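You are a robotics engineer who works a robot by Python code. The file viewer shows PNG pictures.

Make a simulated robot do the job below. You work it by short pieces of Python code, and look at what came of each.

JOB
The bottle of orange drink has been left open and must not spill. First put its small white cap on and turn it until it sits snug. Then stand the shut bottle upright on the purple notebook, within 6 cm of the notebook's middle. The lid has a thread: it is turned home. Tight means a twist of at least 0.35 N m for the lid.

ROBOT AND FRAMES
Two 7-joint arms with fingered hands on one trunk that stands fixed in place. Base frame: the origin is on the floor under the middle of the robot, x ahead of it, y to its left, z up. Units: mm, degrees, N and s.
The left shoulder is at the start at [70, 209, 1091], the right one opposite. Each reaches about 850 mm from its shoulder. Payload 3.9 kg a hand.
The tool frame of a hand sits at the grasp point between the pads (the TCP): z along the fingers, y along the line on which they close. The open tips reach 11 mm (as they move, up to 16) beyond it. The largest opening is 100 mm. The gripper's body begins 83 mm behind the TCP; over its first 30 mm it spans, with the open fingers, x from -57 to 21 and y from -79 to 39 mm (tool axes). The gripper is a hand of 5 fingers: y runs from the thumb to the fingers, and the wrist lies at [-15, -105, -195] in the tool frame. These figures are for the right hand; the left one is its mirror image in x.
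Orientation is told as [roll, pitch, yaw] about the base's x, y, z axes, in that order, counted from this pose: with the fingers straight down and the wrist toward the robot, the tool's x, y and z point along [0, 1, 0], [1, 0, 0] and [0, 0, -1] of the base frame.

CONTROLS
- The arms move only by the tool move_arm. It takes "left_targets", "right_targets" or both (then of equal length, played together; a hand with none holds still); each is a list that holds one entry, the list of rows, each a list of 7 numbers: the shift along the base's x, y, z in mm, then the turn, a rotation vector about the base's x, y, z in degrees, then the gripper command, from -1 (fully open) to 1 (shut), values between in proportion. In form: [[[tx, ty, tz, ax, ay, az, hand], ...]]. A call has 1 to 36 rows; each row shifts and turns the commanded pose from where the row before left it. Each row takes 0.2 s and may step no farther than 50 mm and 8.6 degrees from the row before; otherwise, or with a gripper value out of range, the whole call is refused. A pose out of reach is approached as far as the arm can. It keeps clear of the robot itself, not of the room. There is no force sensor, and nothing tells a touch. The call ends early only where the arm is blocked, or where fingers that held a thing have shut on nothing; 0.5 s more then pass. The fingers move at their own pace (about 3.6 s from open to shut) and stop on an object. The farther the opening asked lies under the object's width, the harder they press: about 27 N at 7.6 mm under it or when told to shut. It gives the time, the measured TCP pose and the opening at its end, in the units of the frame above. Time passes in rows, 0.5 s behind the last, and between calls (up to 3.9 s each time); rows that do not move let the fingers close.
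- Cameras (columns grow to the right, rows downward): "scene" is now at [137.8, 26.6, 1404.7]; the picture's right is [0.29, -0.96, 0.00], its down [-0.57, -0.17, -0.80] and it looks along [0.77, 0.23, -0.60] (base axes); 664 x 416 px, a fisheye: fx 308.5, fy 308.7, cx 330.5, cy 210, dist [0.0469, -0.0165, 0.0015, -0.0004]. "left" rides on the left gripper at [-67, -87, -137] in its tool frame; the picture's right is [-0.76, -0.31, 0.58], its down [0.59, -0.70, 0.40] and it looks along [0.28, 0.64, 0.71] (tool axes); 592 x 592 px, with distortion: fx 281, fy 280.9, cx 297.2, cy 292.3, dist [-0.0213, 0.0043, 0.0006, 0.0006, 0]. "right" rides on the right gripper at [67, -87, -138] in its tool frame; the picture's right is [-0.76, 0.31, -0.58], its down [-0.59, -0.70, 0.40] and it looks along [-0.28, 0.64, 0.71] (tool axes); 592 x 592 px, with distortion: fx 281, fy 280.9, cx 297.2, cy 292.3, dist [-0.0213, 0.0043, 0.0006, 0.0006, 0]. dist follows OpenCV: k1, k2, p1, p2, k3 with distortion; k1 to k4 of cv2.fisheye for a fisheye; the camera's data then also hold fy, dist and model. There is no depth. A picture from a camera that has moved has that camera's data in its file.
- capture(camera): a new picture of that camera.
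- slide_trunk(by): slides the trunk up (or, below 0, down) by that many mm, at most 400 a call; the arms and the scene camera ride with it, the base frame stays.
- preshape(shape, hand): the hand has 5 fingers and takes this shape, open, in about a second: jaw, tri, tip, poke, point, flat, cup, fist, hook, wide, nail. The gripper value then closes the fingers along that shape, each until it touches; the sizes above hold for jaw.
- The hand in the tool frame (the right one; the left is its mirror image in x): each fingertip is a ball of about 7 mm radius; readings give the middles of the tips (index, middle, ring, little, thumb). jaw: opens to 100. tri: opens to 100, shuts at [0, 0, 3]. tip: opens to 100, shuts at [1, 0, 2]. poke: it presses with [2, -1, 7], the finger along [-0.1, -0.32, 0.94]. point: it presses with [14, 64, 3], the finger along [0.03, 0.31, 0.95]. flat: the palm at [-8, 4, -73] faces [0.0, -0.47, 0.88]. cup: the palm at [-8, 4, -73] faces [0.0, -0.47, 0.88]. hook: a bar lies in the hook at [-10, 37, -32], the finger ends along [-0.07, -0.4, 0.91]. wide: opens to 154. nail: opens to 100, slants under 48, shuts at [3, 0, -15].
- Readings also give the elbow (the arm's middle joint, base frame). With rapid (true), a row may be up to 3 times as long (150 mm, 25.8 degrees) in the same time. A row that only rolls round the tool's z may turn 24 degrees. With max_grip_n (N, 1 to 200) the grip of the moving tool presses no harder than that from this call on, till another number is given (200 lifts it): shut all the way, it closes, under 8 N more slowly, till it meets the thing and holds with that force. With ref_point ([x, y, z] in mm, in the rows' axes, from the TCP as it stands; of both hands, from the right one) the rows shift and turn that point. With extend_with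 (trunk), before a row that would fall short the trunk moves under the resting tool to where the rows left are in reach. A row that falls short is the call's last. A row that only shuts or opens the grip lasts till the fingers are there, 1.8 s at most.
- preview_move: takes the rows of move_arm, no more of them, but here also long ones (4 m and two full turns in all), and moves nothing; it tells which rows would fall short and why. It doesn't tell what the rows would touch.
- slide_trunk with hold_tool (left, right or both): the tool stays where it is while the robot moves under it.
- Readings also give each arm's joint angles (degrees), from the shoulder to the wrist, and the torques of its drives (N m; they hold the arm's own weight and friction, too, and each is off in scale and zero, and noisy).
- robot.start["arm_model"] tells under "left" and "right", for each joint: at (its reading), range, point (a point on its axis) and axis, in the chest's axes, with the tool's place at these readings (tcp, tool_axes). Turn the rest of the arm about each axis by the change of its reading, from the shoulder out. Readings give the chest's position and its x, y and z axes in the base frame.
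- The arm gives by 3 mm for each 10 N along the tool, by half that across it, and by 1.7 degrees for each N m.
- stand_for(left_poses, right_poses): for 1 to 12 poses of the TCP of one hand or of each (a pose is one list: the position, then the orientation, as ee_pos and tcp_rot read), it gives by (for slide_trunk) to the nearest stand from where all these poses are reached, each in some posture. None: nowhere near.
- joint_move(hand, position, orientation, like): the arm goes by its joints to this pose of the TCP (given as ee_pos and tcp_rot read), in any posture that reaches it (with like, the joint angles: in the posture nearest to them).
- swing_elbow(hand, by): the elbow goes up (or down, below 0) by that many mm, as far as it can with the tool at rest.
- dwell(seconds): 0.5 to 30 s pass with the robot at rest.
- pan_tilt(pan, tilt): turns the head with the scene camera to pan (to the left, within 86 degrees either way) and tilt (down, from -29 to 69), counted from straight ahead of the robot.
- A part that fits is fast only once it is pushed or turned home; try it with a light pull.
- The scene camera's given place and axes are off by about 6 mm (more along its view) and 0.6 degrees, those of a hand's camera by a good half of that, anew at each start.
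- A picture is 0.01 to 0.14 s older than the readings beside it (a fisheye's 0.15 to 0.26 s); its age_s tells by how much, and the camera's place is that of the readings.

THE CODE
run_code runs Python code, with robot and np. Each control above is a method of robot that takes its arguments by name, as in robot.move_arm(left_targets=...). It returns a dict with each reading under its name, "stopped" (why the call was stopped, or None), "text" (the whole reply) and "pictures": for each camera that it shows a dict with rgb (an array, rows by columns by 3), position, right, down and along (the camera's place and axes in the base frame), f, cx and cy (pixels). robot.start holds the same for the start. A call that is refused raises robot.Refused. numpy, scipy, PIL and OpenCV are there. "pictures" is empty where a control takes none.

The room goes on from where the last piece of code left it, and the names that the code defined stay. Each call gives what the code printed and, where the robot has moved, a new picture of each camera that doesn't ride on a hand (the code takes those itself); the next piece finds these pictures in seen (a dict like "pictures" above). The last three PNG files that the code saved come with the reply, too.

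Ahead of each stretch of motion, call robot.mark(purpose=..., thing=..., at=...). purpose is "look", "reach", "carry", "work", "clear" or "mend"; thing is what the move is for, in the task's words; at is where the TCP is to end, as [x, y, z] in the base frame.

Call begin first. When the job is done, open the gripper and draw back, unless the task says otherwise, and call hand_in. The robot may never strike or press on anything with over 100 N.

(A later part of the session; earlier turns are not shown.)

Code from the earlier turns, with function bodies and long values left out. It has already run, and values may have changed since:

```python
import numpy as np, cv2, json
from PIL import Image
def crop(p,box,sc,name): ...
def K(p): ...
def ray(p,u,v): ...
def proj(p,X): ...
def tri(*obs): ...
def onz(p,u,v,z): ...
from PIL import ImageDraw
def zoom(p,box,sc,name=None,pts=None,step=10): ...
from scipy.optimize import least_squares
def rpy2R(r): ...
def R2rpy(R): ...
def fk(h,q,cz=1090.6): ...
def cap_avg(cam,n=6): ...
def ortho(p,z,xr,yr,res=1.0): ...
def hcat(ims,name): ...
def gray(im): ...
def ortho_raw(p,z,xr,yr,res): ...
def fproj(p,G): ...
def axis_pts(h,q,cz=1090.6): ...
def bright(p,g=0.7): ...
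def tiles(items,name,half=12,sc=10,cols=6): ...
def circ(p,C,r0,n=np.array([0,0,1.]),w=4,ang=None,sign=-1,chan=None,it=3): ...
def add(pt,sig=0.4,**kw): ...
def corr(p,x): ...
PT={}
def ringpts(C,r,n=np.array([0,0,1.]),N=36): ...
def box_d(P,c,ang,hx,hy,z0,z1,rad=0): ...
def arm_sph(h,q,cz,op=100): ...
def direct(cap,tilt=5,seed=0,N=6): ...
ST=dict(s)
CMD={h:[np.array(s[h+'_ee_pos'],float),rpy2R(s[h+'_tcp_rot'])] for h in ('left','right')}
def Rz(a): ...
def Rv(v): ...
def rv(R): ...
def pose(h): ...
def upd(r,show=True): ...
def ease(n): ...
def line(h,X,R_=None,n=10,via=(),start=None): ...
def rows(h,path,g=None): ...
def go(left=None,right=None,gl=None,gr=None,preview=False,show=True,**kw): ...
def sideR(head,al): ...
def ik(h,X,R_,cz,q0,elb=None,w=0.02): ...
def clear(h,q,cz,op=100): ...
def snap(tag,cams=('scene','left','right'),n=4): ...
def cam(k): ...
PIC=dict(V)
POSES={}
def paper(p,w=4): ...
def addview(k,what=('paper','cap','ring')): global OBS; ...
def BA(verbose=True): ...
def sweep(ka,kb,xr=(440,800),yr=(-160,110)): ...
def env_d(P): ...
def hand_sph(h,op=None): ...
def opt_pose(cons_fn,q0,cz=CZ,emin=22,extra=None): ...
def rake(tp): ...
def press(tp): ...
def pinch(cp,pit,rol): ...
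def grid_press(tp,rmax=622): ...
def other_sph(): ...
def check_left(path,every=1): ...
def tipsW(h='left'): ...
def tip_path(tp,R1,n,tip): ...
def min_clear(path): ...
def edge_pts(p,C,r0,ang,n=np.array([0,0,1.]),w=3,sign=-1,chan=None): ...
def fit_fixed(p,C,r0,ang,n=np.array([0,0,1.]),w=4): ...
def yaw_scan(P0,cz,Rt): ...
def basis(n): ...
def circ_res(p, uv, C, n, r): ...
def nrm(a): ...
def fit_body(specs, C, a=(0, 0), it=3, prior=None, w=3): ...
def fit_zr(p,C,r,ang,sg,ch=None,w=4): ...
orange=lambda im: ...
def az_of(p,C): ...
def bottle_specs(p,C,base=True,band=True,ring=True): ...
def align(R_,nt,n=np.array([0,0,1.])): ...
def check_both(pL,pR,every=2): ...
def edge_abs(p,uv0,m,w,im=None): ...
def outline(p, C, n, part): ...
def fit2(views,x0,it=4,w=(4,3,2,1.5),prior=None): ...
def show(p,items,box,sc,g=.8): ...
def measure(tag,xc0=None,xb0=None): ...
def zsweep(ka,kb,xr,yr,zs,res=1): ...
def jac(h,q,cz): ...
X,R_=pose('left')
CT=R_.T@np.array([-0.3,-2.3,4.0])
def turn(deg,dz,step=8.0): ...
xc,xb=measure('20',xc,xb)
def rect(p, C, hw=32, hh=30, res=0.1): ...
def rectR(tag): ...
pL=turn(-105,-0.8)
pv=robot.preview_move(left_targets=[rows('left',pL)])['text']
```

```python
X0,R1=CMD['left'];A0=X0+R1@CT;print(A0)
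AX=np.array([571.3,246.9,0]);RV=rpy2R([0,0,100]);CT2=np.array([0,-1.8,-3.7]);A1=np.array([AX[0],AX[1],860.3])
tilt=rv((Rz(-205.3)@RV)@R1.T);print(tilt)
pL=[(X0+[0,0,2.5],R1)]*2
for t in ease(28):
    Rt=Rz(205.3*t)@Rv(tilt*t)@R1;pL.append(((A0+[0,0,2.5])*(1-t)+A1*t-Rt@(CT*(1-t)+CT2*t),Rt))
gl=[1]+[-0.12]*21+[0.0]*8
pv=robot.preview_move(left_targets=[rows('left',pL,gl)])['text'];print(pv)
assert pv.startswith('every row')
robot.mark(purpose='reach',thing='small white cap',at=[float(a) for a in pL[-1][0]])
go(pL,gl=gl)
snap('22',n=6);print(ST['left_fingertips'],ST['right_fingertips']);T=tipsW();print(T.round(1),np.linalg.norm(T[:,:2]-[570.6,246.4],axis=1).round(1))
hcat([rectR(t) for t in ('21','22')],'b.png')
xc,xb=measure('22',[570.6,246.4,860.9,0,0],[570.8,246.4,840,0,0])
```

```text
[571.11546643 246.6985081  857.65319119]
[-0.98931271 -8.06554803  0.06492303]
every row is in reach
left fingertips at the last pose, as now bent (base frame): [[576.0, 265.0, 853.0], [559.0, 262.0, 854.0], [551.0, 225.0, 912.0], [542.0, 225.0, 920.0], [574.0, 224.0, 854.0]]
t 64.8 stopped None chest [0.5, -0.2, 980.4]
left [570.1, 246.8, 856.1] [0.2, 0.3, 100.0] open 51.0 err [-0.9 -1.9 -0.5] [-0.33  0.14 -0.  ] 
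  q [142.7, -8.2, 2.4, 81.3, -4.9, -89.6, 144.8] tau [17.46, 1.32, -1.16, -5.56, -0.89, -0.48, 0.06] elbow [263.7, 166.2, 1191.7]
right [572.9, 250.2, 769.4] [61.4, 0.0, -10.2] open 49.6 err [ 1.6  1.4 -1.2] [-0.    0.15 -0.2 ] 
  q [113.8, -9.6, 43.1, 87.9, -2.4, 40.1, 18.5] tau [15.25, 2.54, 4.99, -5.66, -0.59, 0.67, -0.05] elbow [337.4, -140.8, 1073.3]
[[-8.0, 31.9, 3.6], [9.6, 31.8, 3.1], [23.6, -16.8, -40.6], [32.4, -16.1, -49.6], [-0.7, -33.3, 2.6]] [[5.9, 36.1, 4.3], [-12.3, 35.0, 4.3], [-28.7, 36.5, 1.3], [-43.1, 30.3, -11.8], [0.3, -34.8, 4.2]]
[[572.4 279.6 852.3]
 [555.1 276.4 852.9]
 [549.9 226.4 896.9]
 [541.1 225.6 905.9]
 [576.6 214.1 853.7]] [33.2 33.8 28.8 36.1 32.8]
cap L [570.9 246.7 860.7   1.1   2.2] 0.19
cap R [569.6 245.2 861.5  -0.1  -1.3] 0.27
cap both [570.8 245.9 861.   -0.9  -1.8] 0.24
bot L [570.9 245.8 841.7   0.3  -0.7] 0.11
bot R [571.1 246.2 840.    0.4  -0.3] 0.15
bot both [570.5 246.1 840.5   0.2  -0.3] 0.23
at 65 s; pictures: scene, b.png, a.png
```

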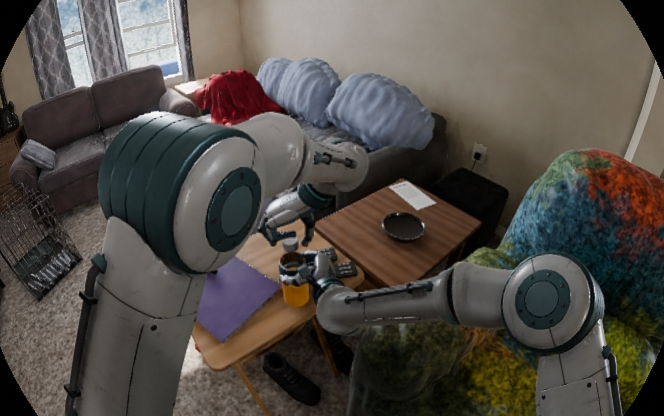

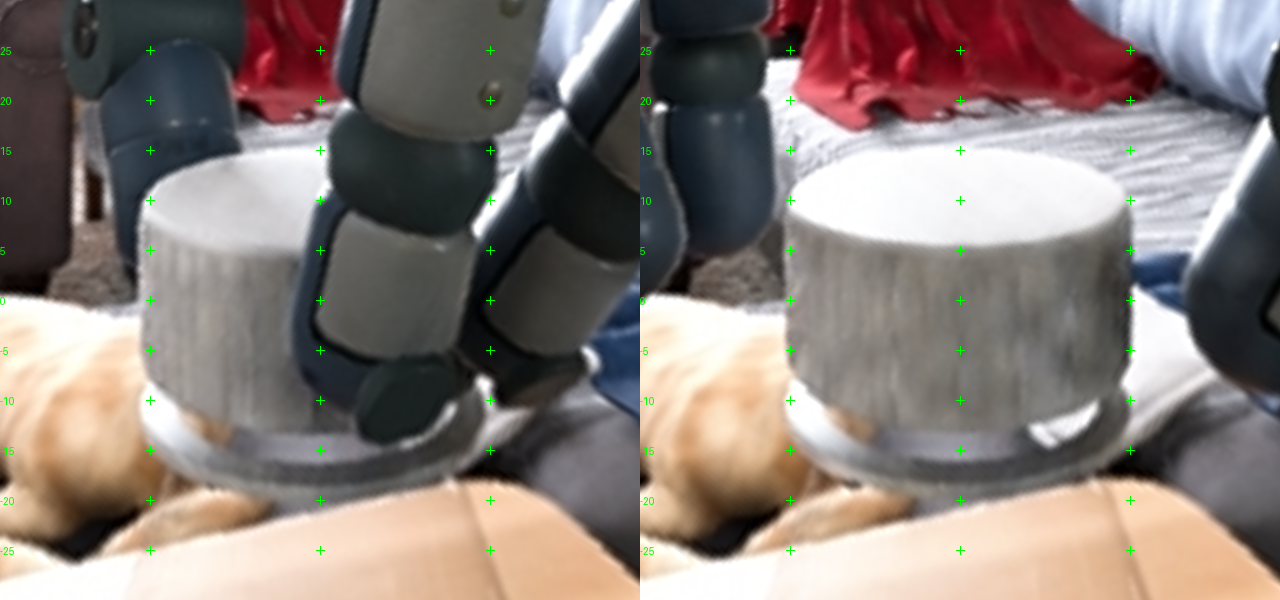

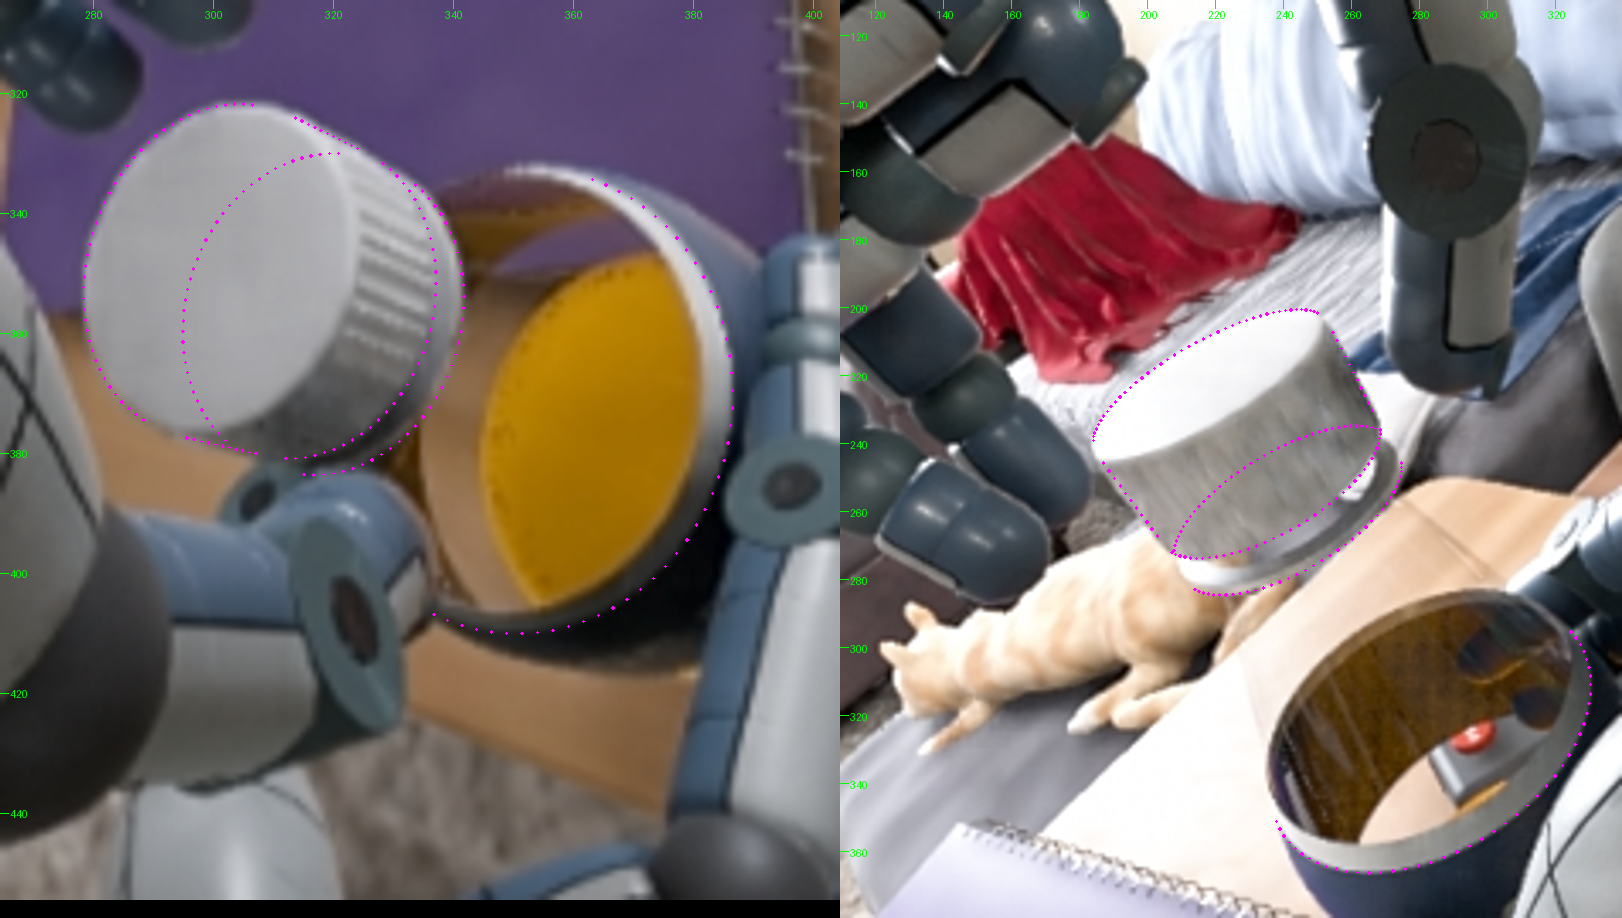

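```python
X0,R1=CMD['left'];X1=X0+[0.2,0.3,1.0]
robot.mark(purpose='work',thing='small white cap',at=[float(a) for a in X1])
go([(X1,R1)]*4,gl=[0,1,1,1],max_grip_n=200)
snap('23',('left','right'),n=6);print(ST['left_fingertips'])
CT=CT2.copy();NC=np.array([0,0,-1.]);CT[1]=-2.0
go(turn(-70,-1.2))
snap('24',n=6);print(ST['left_fingertips'],ST['right_fingertips'])
hcat([rectR(t) for t in ('22','23','24')],'a.png')
hcat([zoom(bright(cam('l'+t),.7),(265,305,405,445),6,step=50) for t in ('23','24')],'b.png')
```

```text
t 67.7 stopped None chest [0.5, -0.1, 980.4]
left [570.2, 247.3, 856.5] [0.2, 0.2, 99.9] open 23.6 err [-1.  -1.7 -1.1] [-0.23  0.16 -0.1 ] 
  q [142.7, -8.2, 2.4, 81.2, -4.9, -89.6, 144.7] tau [18.11, -0.09, -0.97, -5.96, -0.76, -0.41, 0.14] elbow [265.1, 168.0, 1187.1]
right [573.1, 247.8, 771.1] [61.4, 0.0, -10.2] open 49.6 err [ 1.8 -1.   0.5] [-0.    0.15 -0.2 ] 
  q [113.8, -9.5, 43.2, 88.0, -2.5, 40.1, 18.6] tau [15.88, 1.84, 5.37, -4.76, -0.58, 0.64, -0.04] elbow [337.4, -140.8, 1073.3]
[[-9.0, 16.0, 3.8], [9.2, 15.2, 3.2], [22.6, -19.0, -50.7], [31.5, -17.8, -60.3], [0.4, -24.7, 1.7]]
t 70.5 stopped None chest [0.9, -0.1, 980.7]
left [572.6, 246.8, 856.0] [0.1, -0.4, 30.6] open 23.3 err [-0.7 -1.2 -0.4] [ 0.29 -0.29  0.6 ] 
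  q [158.9, 15.7, 9.7, 109.7, -60.1, -43.1, 95.0] tau [14.02, -4.26, 3.02, -5.02, -0.47, 0.02, -0.11] elbow [199.2, 283.4, 1228.9]
right [573.3, 247.5, 771.2] [61.4, 0.0, -10.7] open 49.5 err [ 2.  -1.3  0.6] [-0.    0.15 -0.7 ] 
  q [114.0, -9.9, 43.0, 88.1, -2.1, 40.9, 18.4] tau [15.34, 1.23, 5.79, -4.97, -0.78, 0.15, -0.16] elbow [334.7, -137.6, 1074.9]
[[-6.8, 16.6, 4.6], [11.1, 13.6, 1.2], [22.6, -20.2, -53.5], [32.3, -16.9, -63.4], [-5.9, -24.5, 1.8]] [[5.9, 36.1, 4.3], [-12.3, 35.0, 4.3], [-28.0, 35.0, 0.6], [-43.1, 30.3, -11.8], [1.2, -34.5, 4.5]]
at 71 s; pictures: scene, a.png, b.png
```

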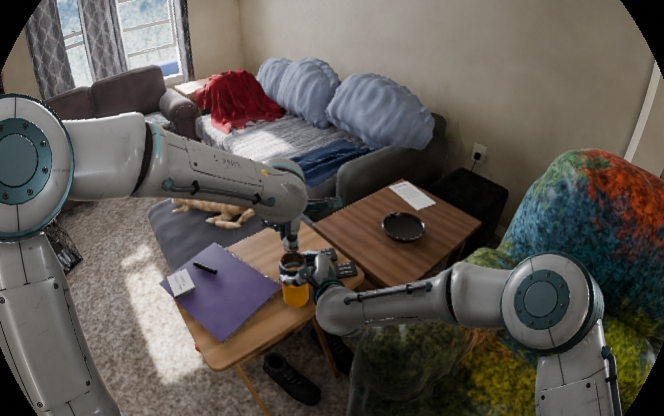

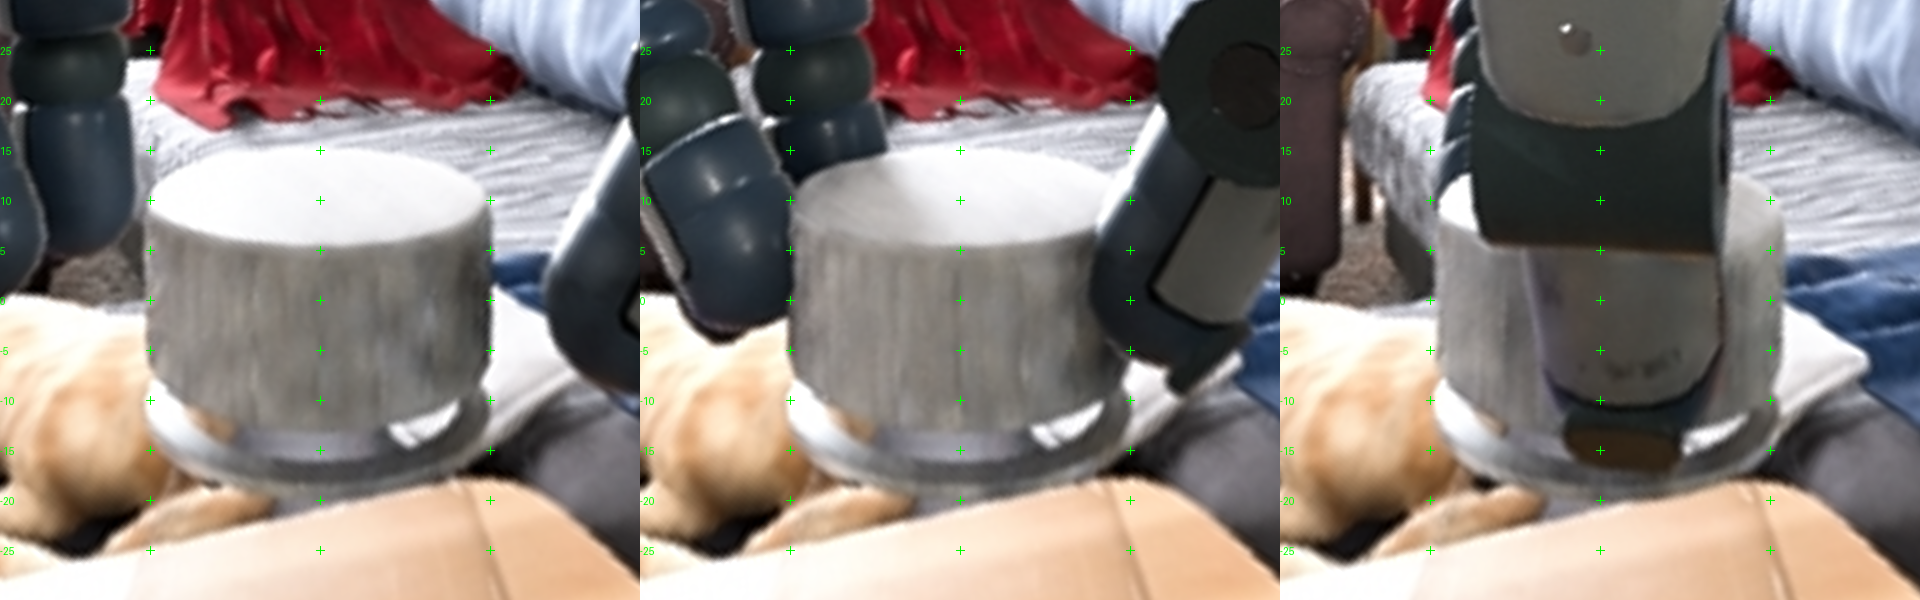

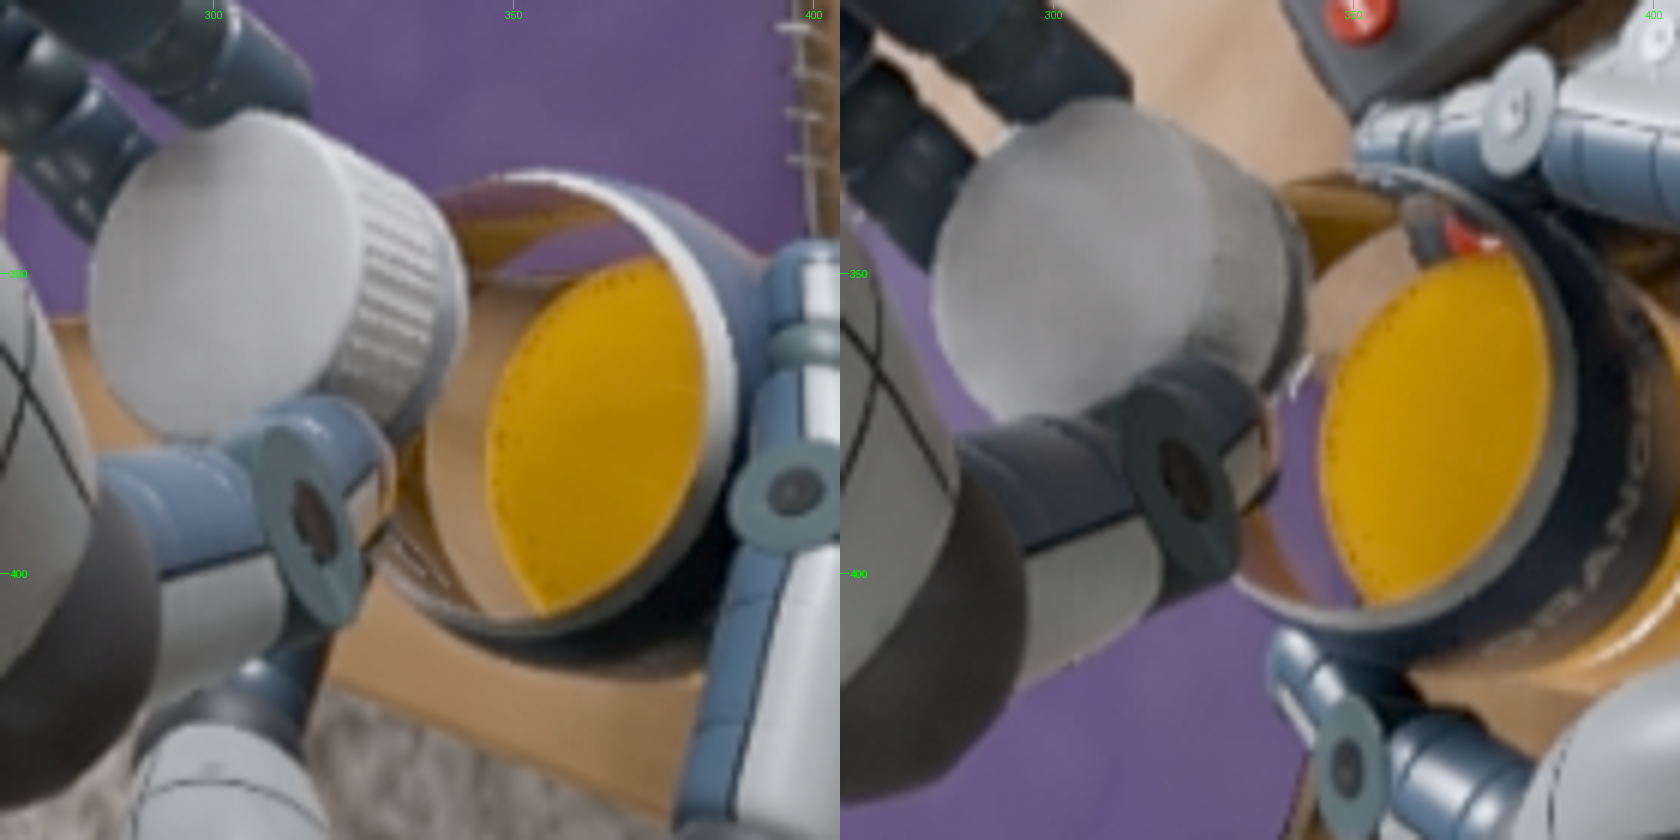

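```python
go(turn(-18,-0.2,step=5))
snap('25',n=6);print(ST['left_fingertips'],ST['right_fingertips'])
hcat([rectR(t) for t in ('23','24','25')],'a.png')
hcat([zoom(bright(cam('l'+t),.7),(265,305,425,465),5.5,step=50) for t in ('24','25')],'b.png')
```

```text
t 72.0 stopped None chest [-0.6, -1.8, 980.0]
left [574.4, 246.0, 858.6] [0.4, -0.6, 11.8] open 3.0 err [ 0.9 -1.4  2.4] [ 0.52 -0.5  -0.2 ] 
  q [159.7, 27.9, 11.2, 111.2, -67.8, -37.4, 74.8] tau [12.89, -5.4, 4.86, -2.29, 0.88, 0.23, 0.08] elbow [186.4, 336.3, 1210.1]
right [568.1, 247.9, 775.4] [61.6, -0.7, -9.9] open 48.2 err [-3.2 -0.9  4.8] [ 0.07 -0.58  0.1 ] 
  q [114.0, -9.2, 43.3, 88.9, -3.6, 41.0, 18.6] tau [13.85, 3.1, 3.24, -6.78, 0.08, 0.84, -0.04] elbow [336.1, -143.2, 1075.4]
[[-9.8, 4.2, 1.3], [9.2, 7.7, 2.1], [22.6, -20.2, -53.5], [32.3, -16.9, -63.4], [7.8, 0.5, -5.2]] [[6.3, 34.1, 4.4], [-10.7, 35.4, 3.7], [-27.1, 35.8, 1.2], [-43.1, 30.3, -11.8], [-1.4, -36.3, 4.4]]
at 72 s; pictures: scene, a.png, b.png
```

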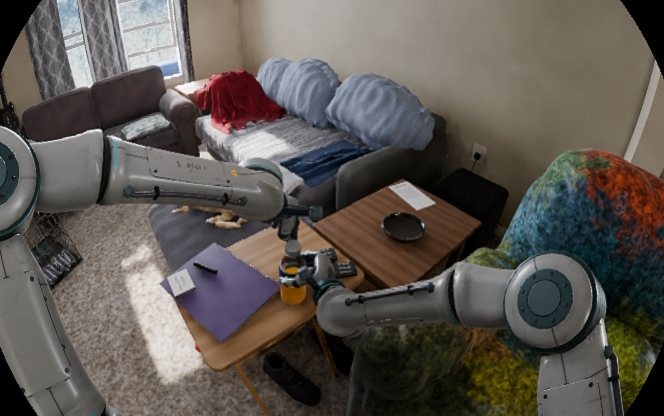

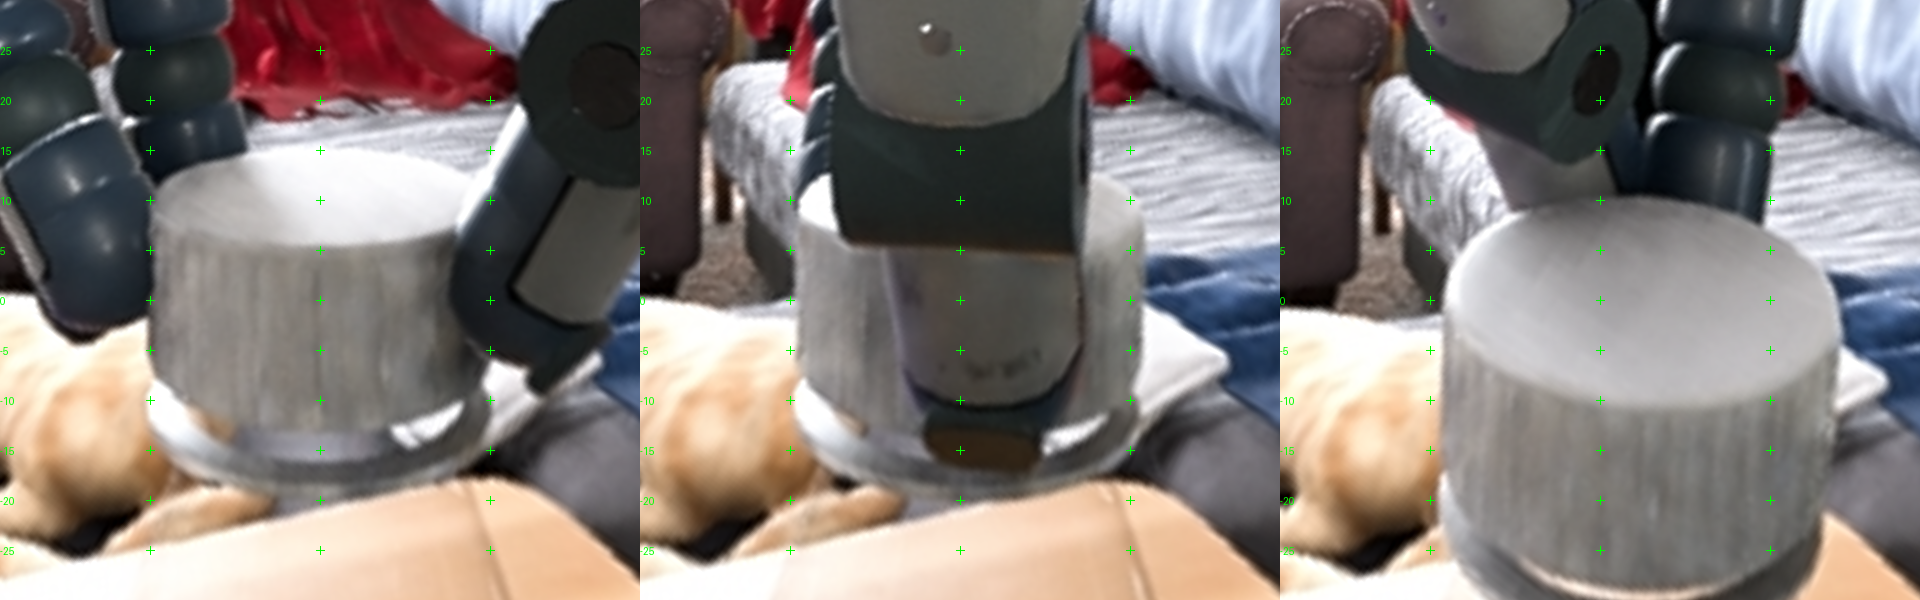

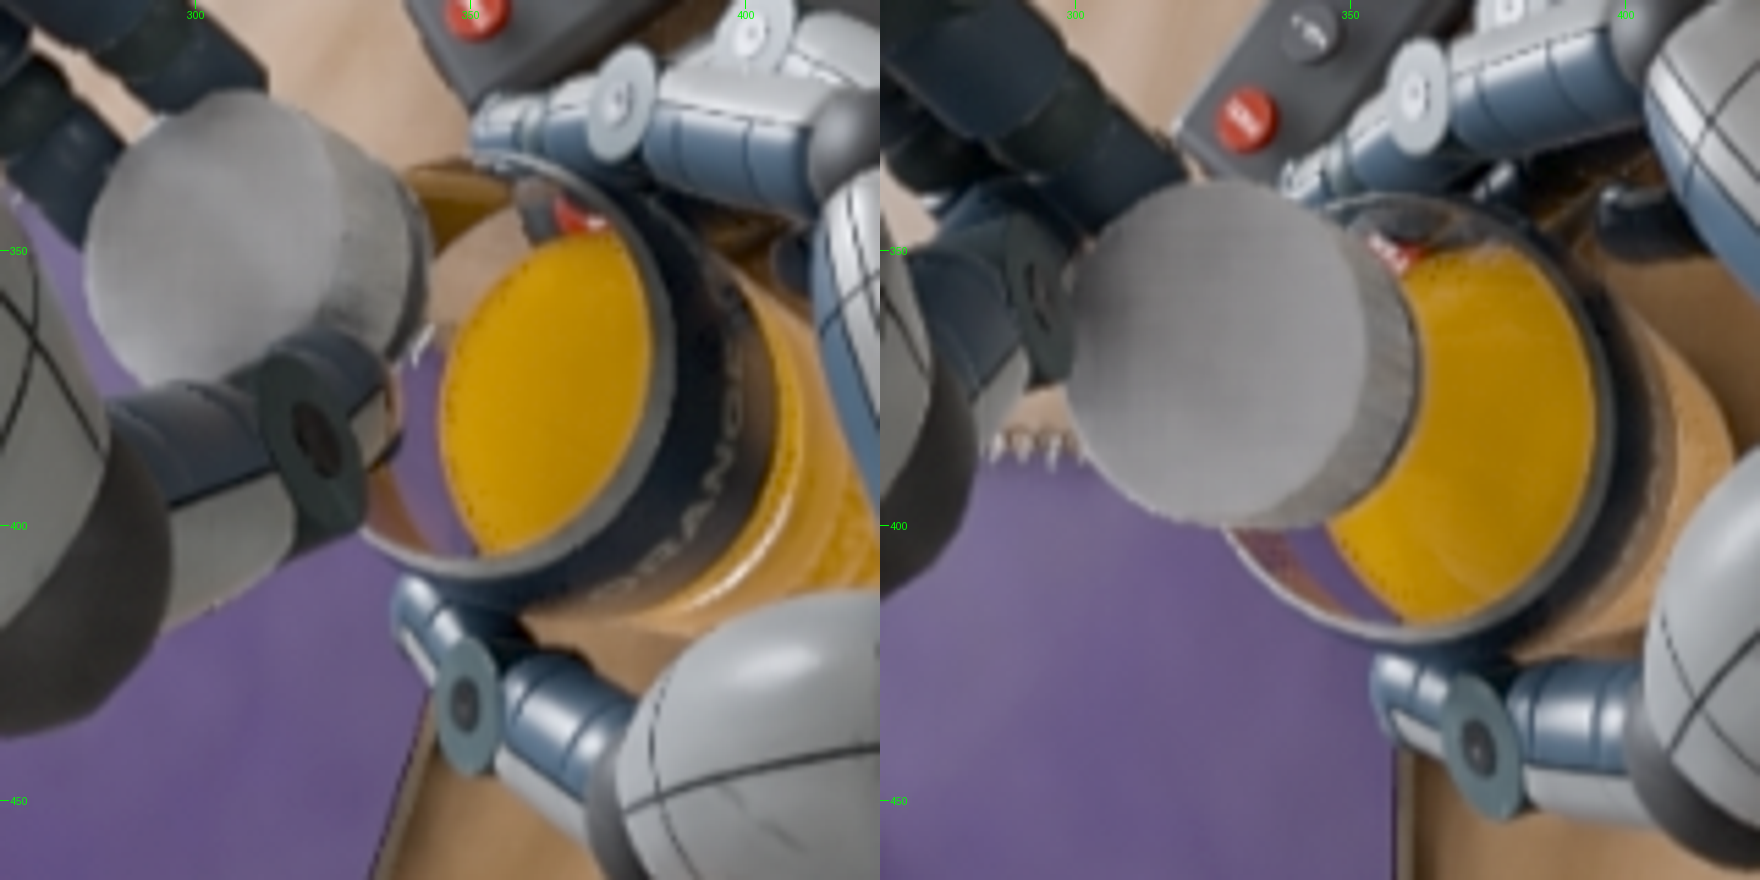

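```python
L,R=cam('l25'),cam('r25')
hcat([zoom(bright(L,.7),(150,200,550,550),2.3,step=50),zoom(bright(R,.8),(130,150,430,500),2.3,step=20)],'b.png')
zoom(bright(cam('s25')),(230,190,380,340),6,'c.png')
```

```text
at 72 s; pictures: b.png, c.png
```

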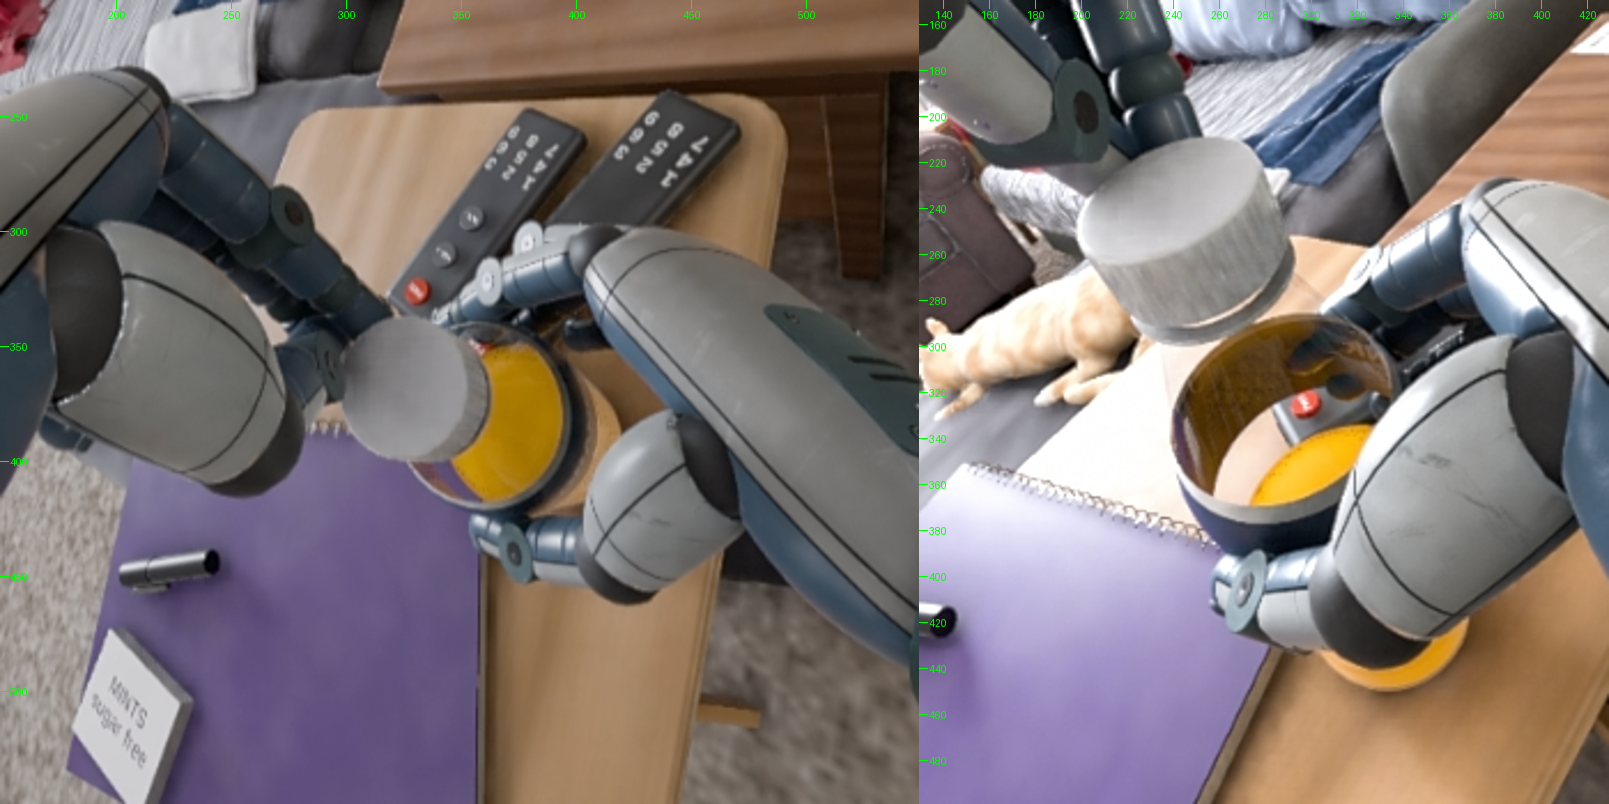

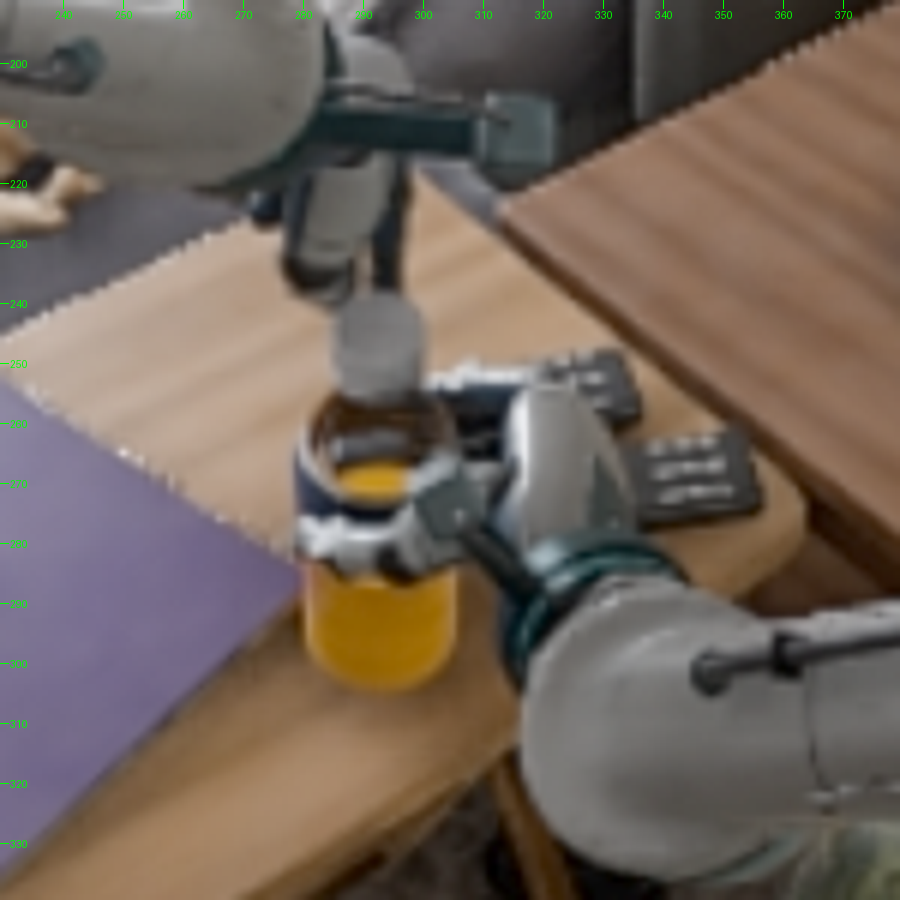

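```python
print(tri((L,325.5,368),(R,238,236),(cam('s25'),292.5,245)))
C0=tri((L,325.5,368),(R,238,236))[0]
a0=[-8,-7]
xc,xb=measure('25',[*C0,*a0],[*(C0-20.5*nrm(a0)),*a0])
print('base',xb[:3]-181.2*nrm(xb[3:]));print(tipsW().round(1),tipsW('right').round(1))
show(R,[(xb,'ring band base')],(200,220,420,480),3.5).save('b.png')
```

```text
(array([555.8, 233.2, 859.9]), [1.0, 0.9, 1.6])
cap L [554.5 232.7 862.5  -6.7  -4. ] 0.19
cap R [553.5 231.5 860.9  -7.4  -8.4] 0.25
cap both [554.6 232.6 860.2  -8.9  -8.7] 0.32
bot L [558.8 237.6 839.4  -6.5  -7. ] 0.09
bot R [558.  235.6 840.6  -6.3  -7.3] 0.19
bot both [559.1 237.8 838.6  -6.2  -6.8] 0.27
base [578.5818155  259.12059492 659.72664322]
[[580.5 237.3 857.3]
 [580.1 256.6 856.6]
 [549.5 263.5 912. ]
 [550.7 273.6 922. ]
 [573.2 253.7 863.9]] [[602.8 248.8 779.3]
 [602.8 240.  764.7]
 [601.6 230.  751.4]
 [593.  212.2 743.5]
 [532.9 257.3 771.6]]
at 72 s; pictures: a.png, b.png
```

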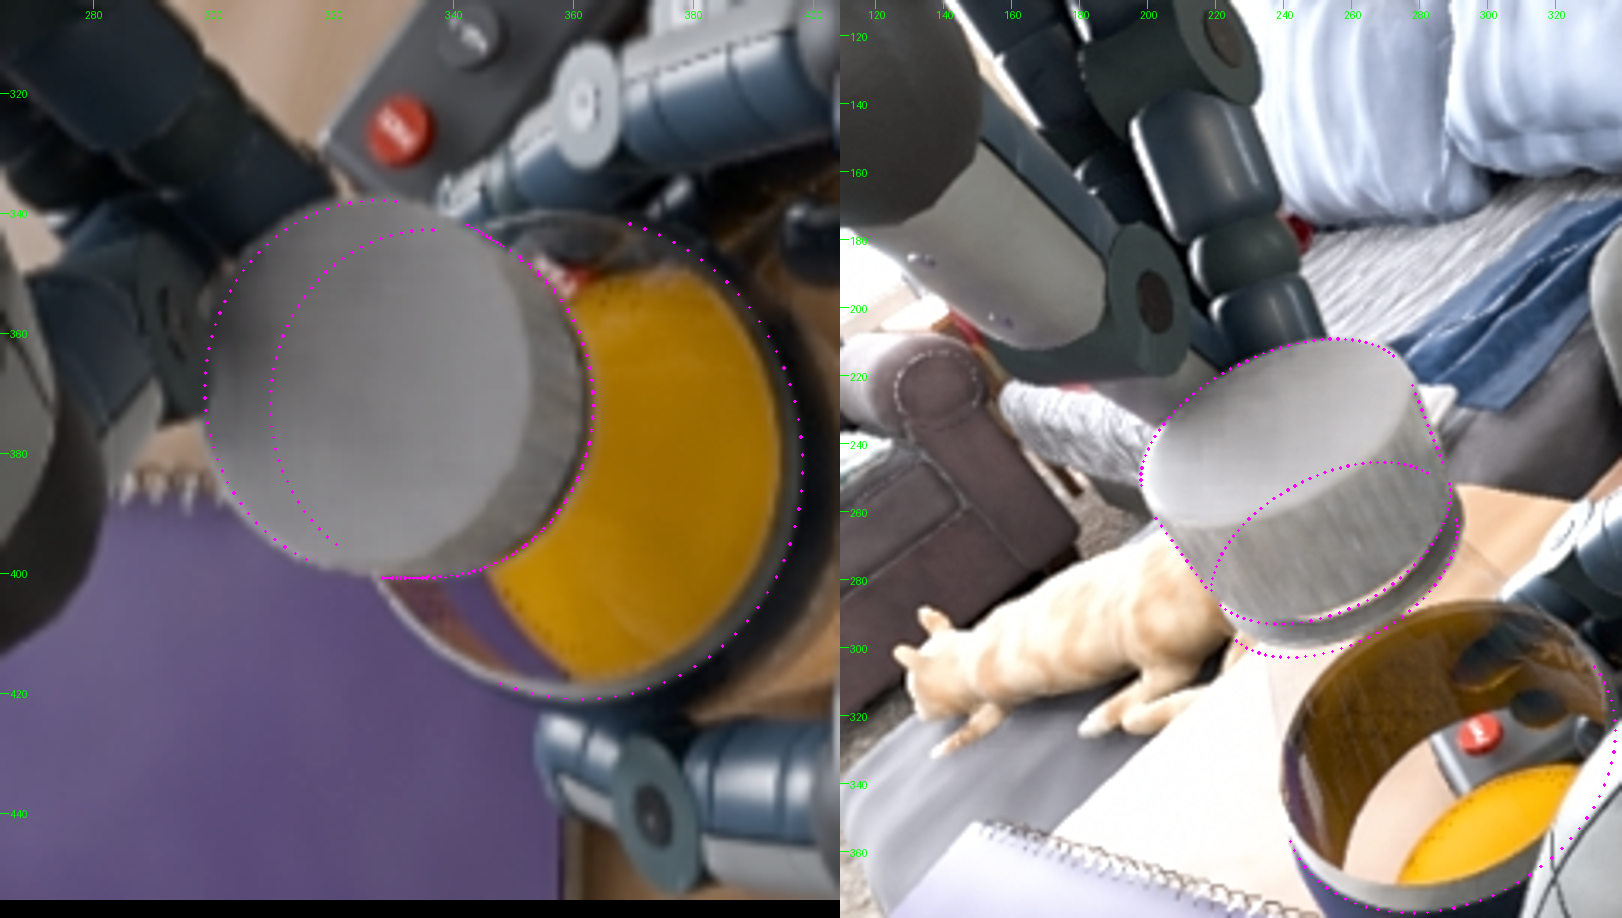

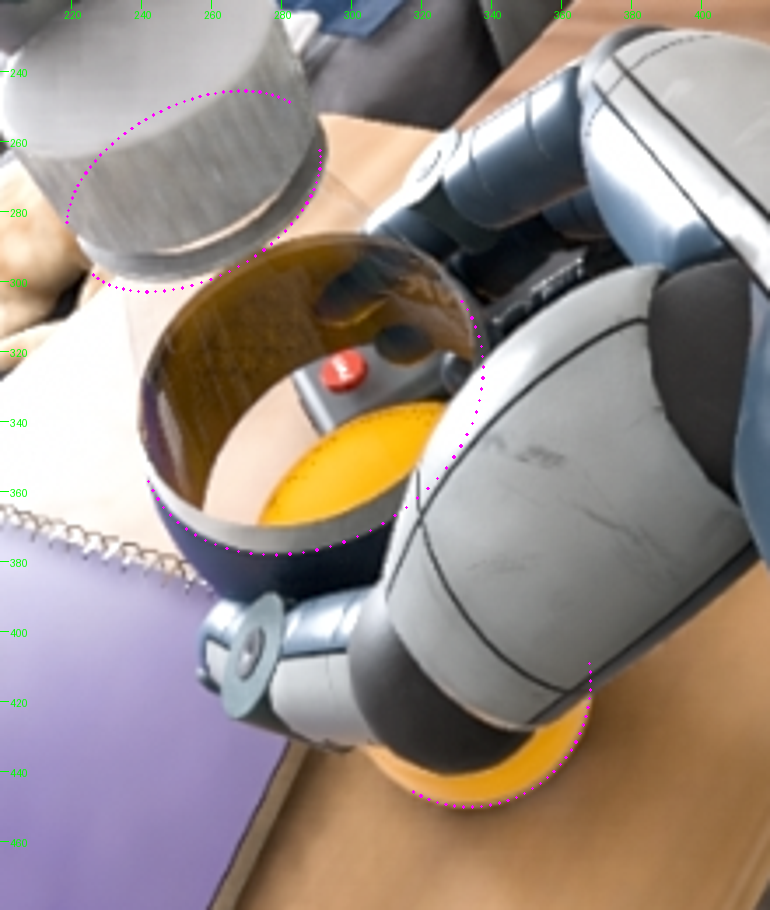

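```python
def cam_rot(ka,kb,boxes):
    pa,pb=cam(ka),cam(kb);ga,gb=[cv2.cvtColor(p['rgb'],cv2.COLOR_RGB2GRAY) for p in (pa,pb)]
    def nz(g):
        g=np.log(g.astype('f4')+10);g-=cv2.GaussianBlur(g,(0,0),6);return np.clip(128+200*g,0,255).astype(np.uint8)
    ga,gb=nz(ga),nz(gb);m=np.zeros_like(ga)
    for u0,v0,u1,v1 in boxes:m[v0:v1,u0:u1]=255
    a=cv2.goodFeaturesToTrack(ga,200,.02,6,mask=m);b_,st,er=cv2.calcOpticalFlowPyrLK(ga,gb,a,None,winSize=(21,21),maxLevel=2)
    ok=st.ravel()==1;A=np.array([ray(pa,*q)[1] for q in a[ok,0]]);B=np.array([ray(pa,*q)[1] for q in b_[ok,0]])
    X=POSES[ka[1:]]['right'][0];o=pa['position']
    dep=np.where((a[ok,0,1]>350)&(a[ok,0,0]<300),(670-o[2])/A[:,2],np.clip((550-o[2])/np.minimum(A[:,2],-1e-3),300,1700));Pw=o+A*dep[:,None]
    def f(x):
        Rr=Rv(x[:3]);o2=X+Rr@(o-X)+x[3:];d=(Pw-o2)@Rr;d/=np.linalg.norm(d,axis=1)[:,None];return np.append((281*(d-B)).ravel(),x[3:]/3)
    r_=least_squares(f,np.zeros(6),loss='cauchy',f_scale=.2);return r_.x.round(3),np.median(abs(r_.fun)).round(3),ok.sum()
BX=[(300,45,560,215),(0,230,170,330),(20,360,230,550)]
for a_,b_ in (('r22','r23'),('r22','r24'),('r22','r21'),('r22','r20'),('r22','r25')): print(a_,b_,cam_rot(a_,b_,BX))
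hcat([ortho(cam(k),679,(580,790),(100,340),0.4) for k in ('l0','l24','l25')],'a.png')
```

```text
r22 r23 (array([ 0.013,  0.049,  0.033,  0.074, -0.169,  0.181]), np.float64(0.036), np.int64(200))
r22 r24 (array([ 0.009, -0.124, -0.552,  0.4  , -0.358,  0.033]), np.float64(0.072), np.int64(200))
r22 r21 (array([-0.025, -0.12 , -0.057, -0.367,  0.329,  0.08 ]), np.float64(0.06), np.int64(200))
r22 r20 (array([ 0.015, -0.091, -0.045, -0.364, -0.326,  0.106]), np.float64(0.049), np.int64(200))
r22 r25 (array([ 0.079, -0.792,  0.307, -4.057,  0.053,  3.133]), np.float64(0.133), np.int64(200))
at 72 s; pictures: a.png
```

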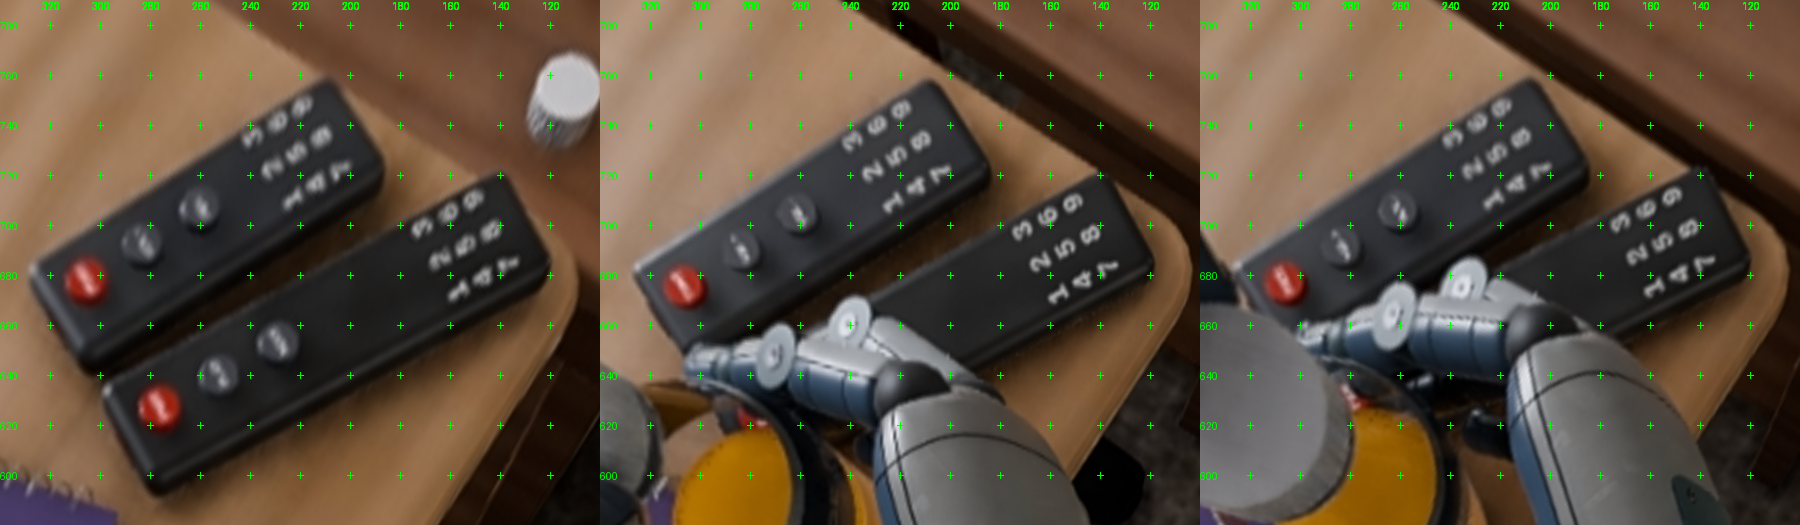

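```python
X0,R1=CMD['left'];RV=rpy2R([0,0,102])
XU=X0+[5,5,24]
pL=[(X0+[2,2,2],R1),(X0+[4,4,7],R1),(X0+[5,5,14],R1),(X0+[5,5,20],R1)]+line('left',XU,RV,14,start=(X0+[5,5,22],R1))
gl=[1,1,1,0.5]+[-0.1]*14
robot.mark(purpose='mend',thing='bottle of orange drink',at=[float(a) for a in XU])
go(pL,gl=gl)
snap('26',n=6);print(ST['left_fingertips'],ST['right_fingertips'])
L,R=cam('l26'),cam('r26')
hcat([zoom(bright(L,.7),(200,250,500,520),3,step=20),zoom(bright(R,.8),(130,150,430,500),2.3,step=20)],'b.png')
```

```text
t 76.3 stopped None chest [-1.1, -0.0, 981.0]
left [577.1, 251.1, 880.9] [0.1, 0.0, 102.0] open 56.6 err [-1.4 -1.3  0.7] [-0.02  0.1   0.  ] 
  q [142.5, -8.8, 0.6, 76.8, -0.5, -94.6, 144.7] tau [18.61, 0.2, -1.31, -5.21, -1.07, -0.4, 0.1] elbow [264.9, 165.8, 1189.1]
right [572.2, 248.9, 771.4] [61.3, -0.6, -9.9] open 48.3 err [0.9 0.1 0.8] [-0.21 -0.43  0.1 ] 
  q [113.7, -9.5, 43.1, 87.9, -3.3, 40.3, 18.5] tau [12.47, 1.9, 4.37, -2.89, -0.22, -0.15, -0.01] elbow [338.5, -137.9, 1073.5]
[[-8.8, 34.3, 4.5], [8.0, 35.2, 4.4], [24.1, -15.7, -40.9], [32.6, -16.2, -49.4], [0.0, -36.1, 2.5]] [[7.4, 35.0, 3.8], [-10.7, 35.4, 3.7], [-27.1, 35.8, 1.2], [-43.1, 30.3, -11.8], [0.5, -34.5, 3.3]]
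at 76 s; pictures: scene, b.png
```

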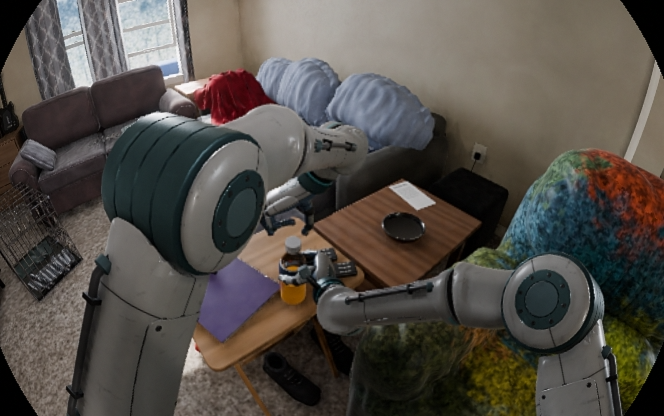

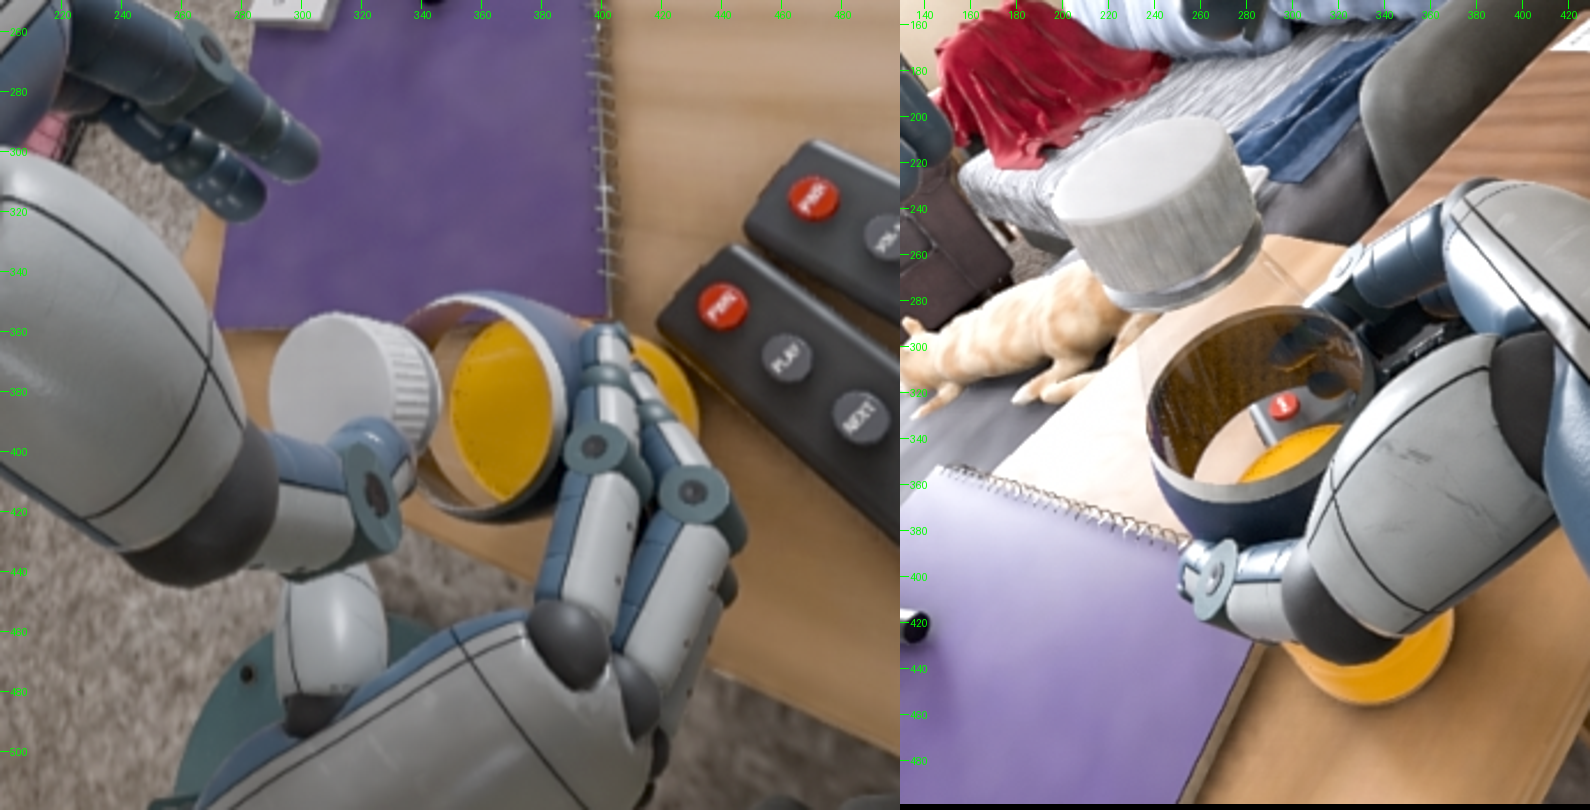

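```python
C0=tri((L,310,379),(R,232,222),(cam('s26'),292,242))[0];print(C0)
a0=[-3,-6]
xc,xb=measure('26',[*C0,*a0],[*(C0-20.5*nrm(a0)),*a0])
xr,e=fit2([(R,'ring band base')],xb);print(xr.round(1),e,'base',xr[:3]-181.2*nrm(xr[3:]),xb[:3]-181.2*nrm(xb[3:]))
show(R,[(xr,'ring band base')],(200,220,420,480),3.5).save('b.png')
print(onz(L,440.5,351,681),PT['red2'],onz(L,470.7,315.7,681),PT['red1'])
```

```text
[567.  238.  859.9]
cap L [572.2 232.8 869.2  -6.1  -7.1] 0.25
cap R [563.5 235.4 861.7  -4.5  -7.2] 0.27
cap both [566.2 236.6 860.4  -6.6  -8.4] 0.22
bot L [566.5 239.8 838.5  -3.6  -5.9] 0.17
bot R [567.2 239.3 841.5  -2.7  -5.8] 0.18
bot both [567.6 239.5 841.2  -2.5  -5.8] 0.25
[566.8 239.1 841.8  -2.9  -5.8] 0.14 base [576.01686587 257.43661548 661.79407748] [575.59417805 257.72912992 661.04444064]
[632.4 278.8 681. ] [623.86642389 275.82779008 683.009661  ] [676.  303.9 681. ] [676.24051657 305.29381684 680.45902863]
at 76 s; pictures: a.png, b.png
```

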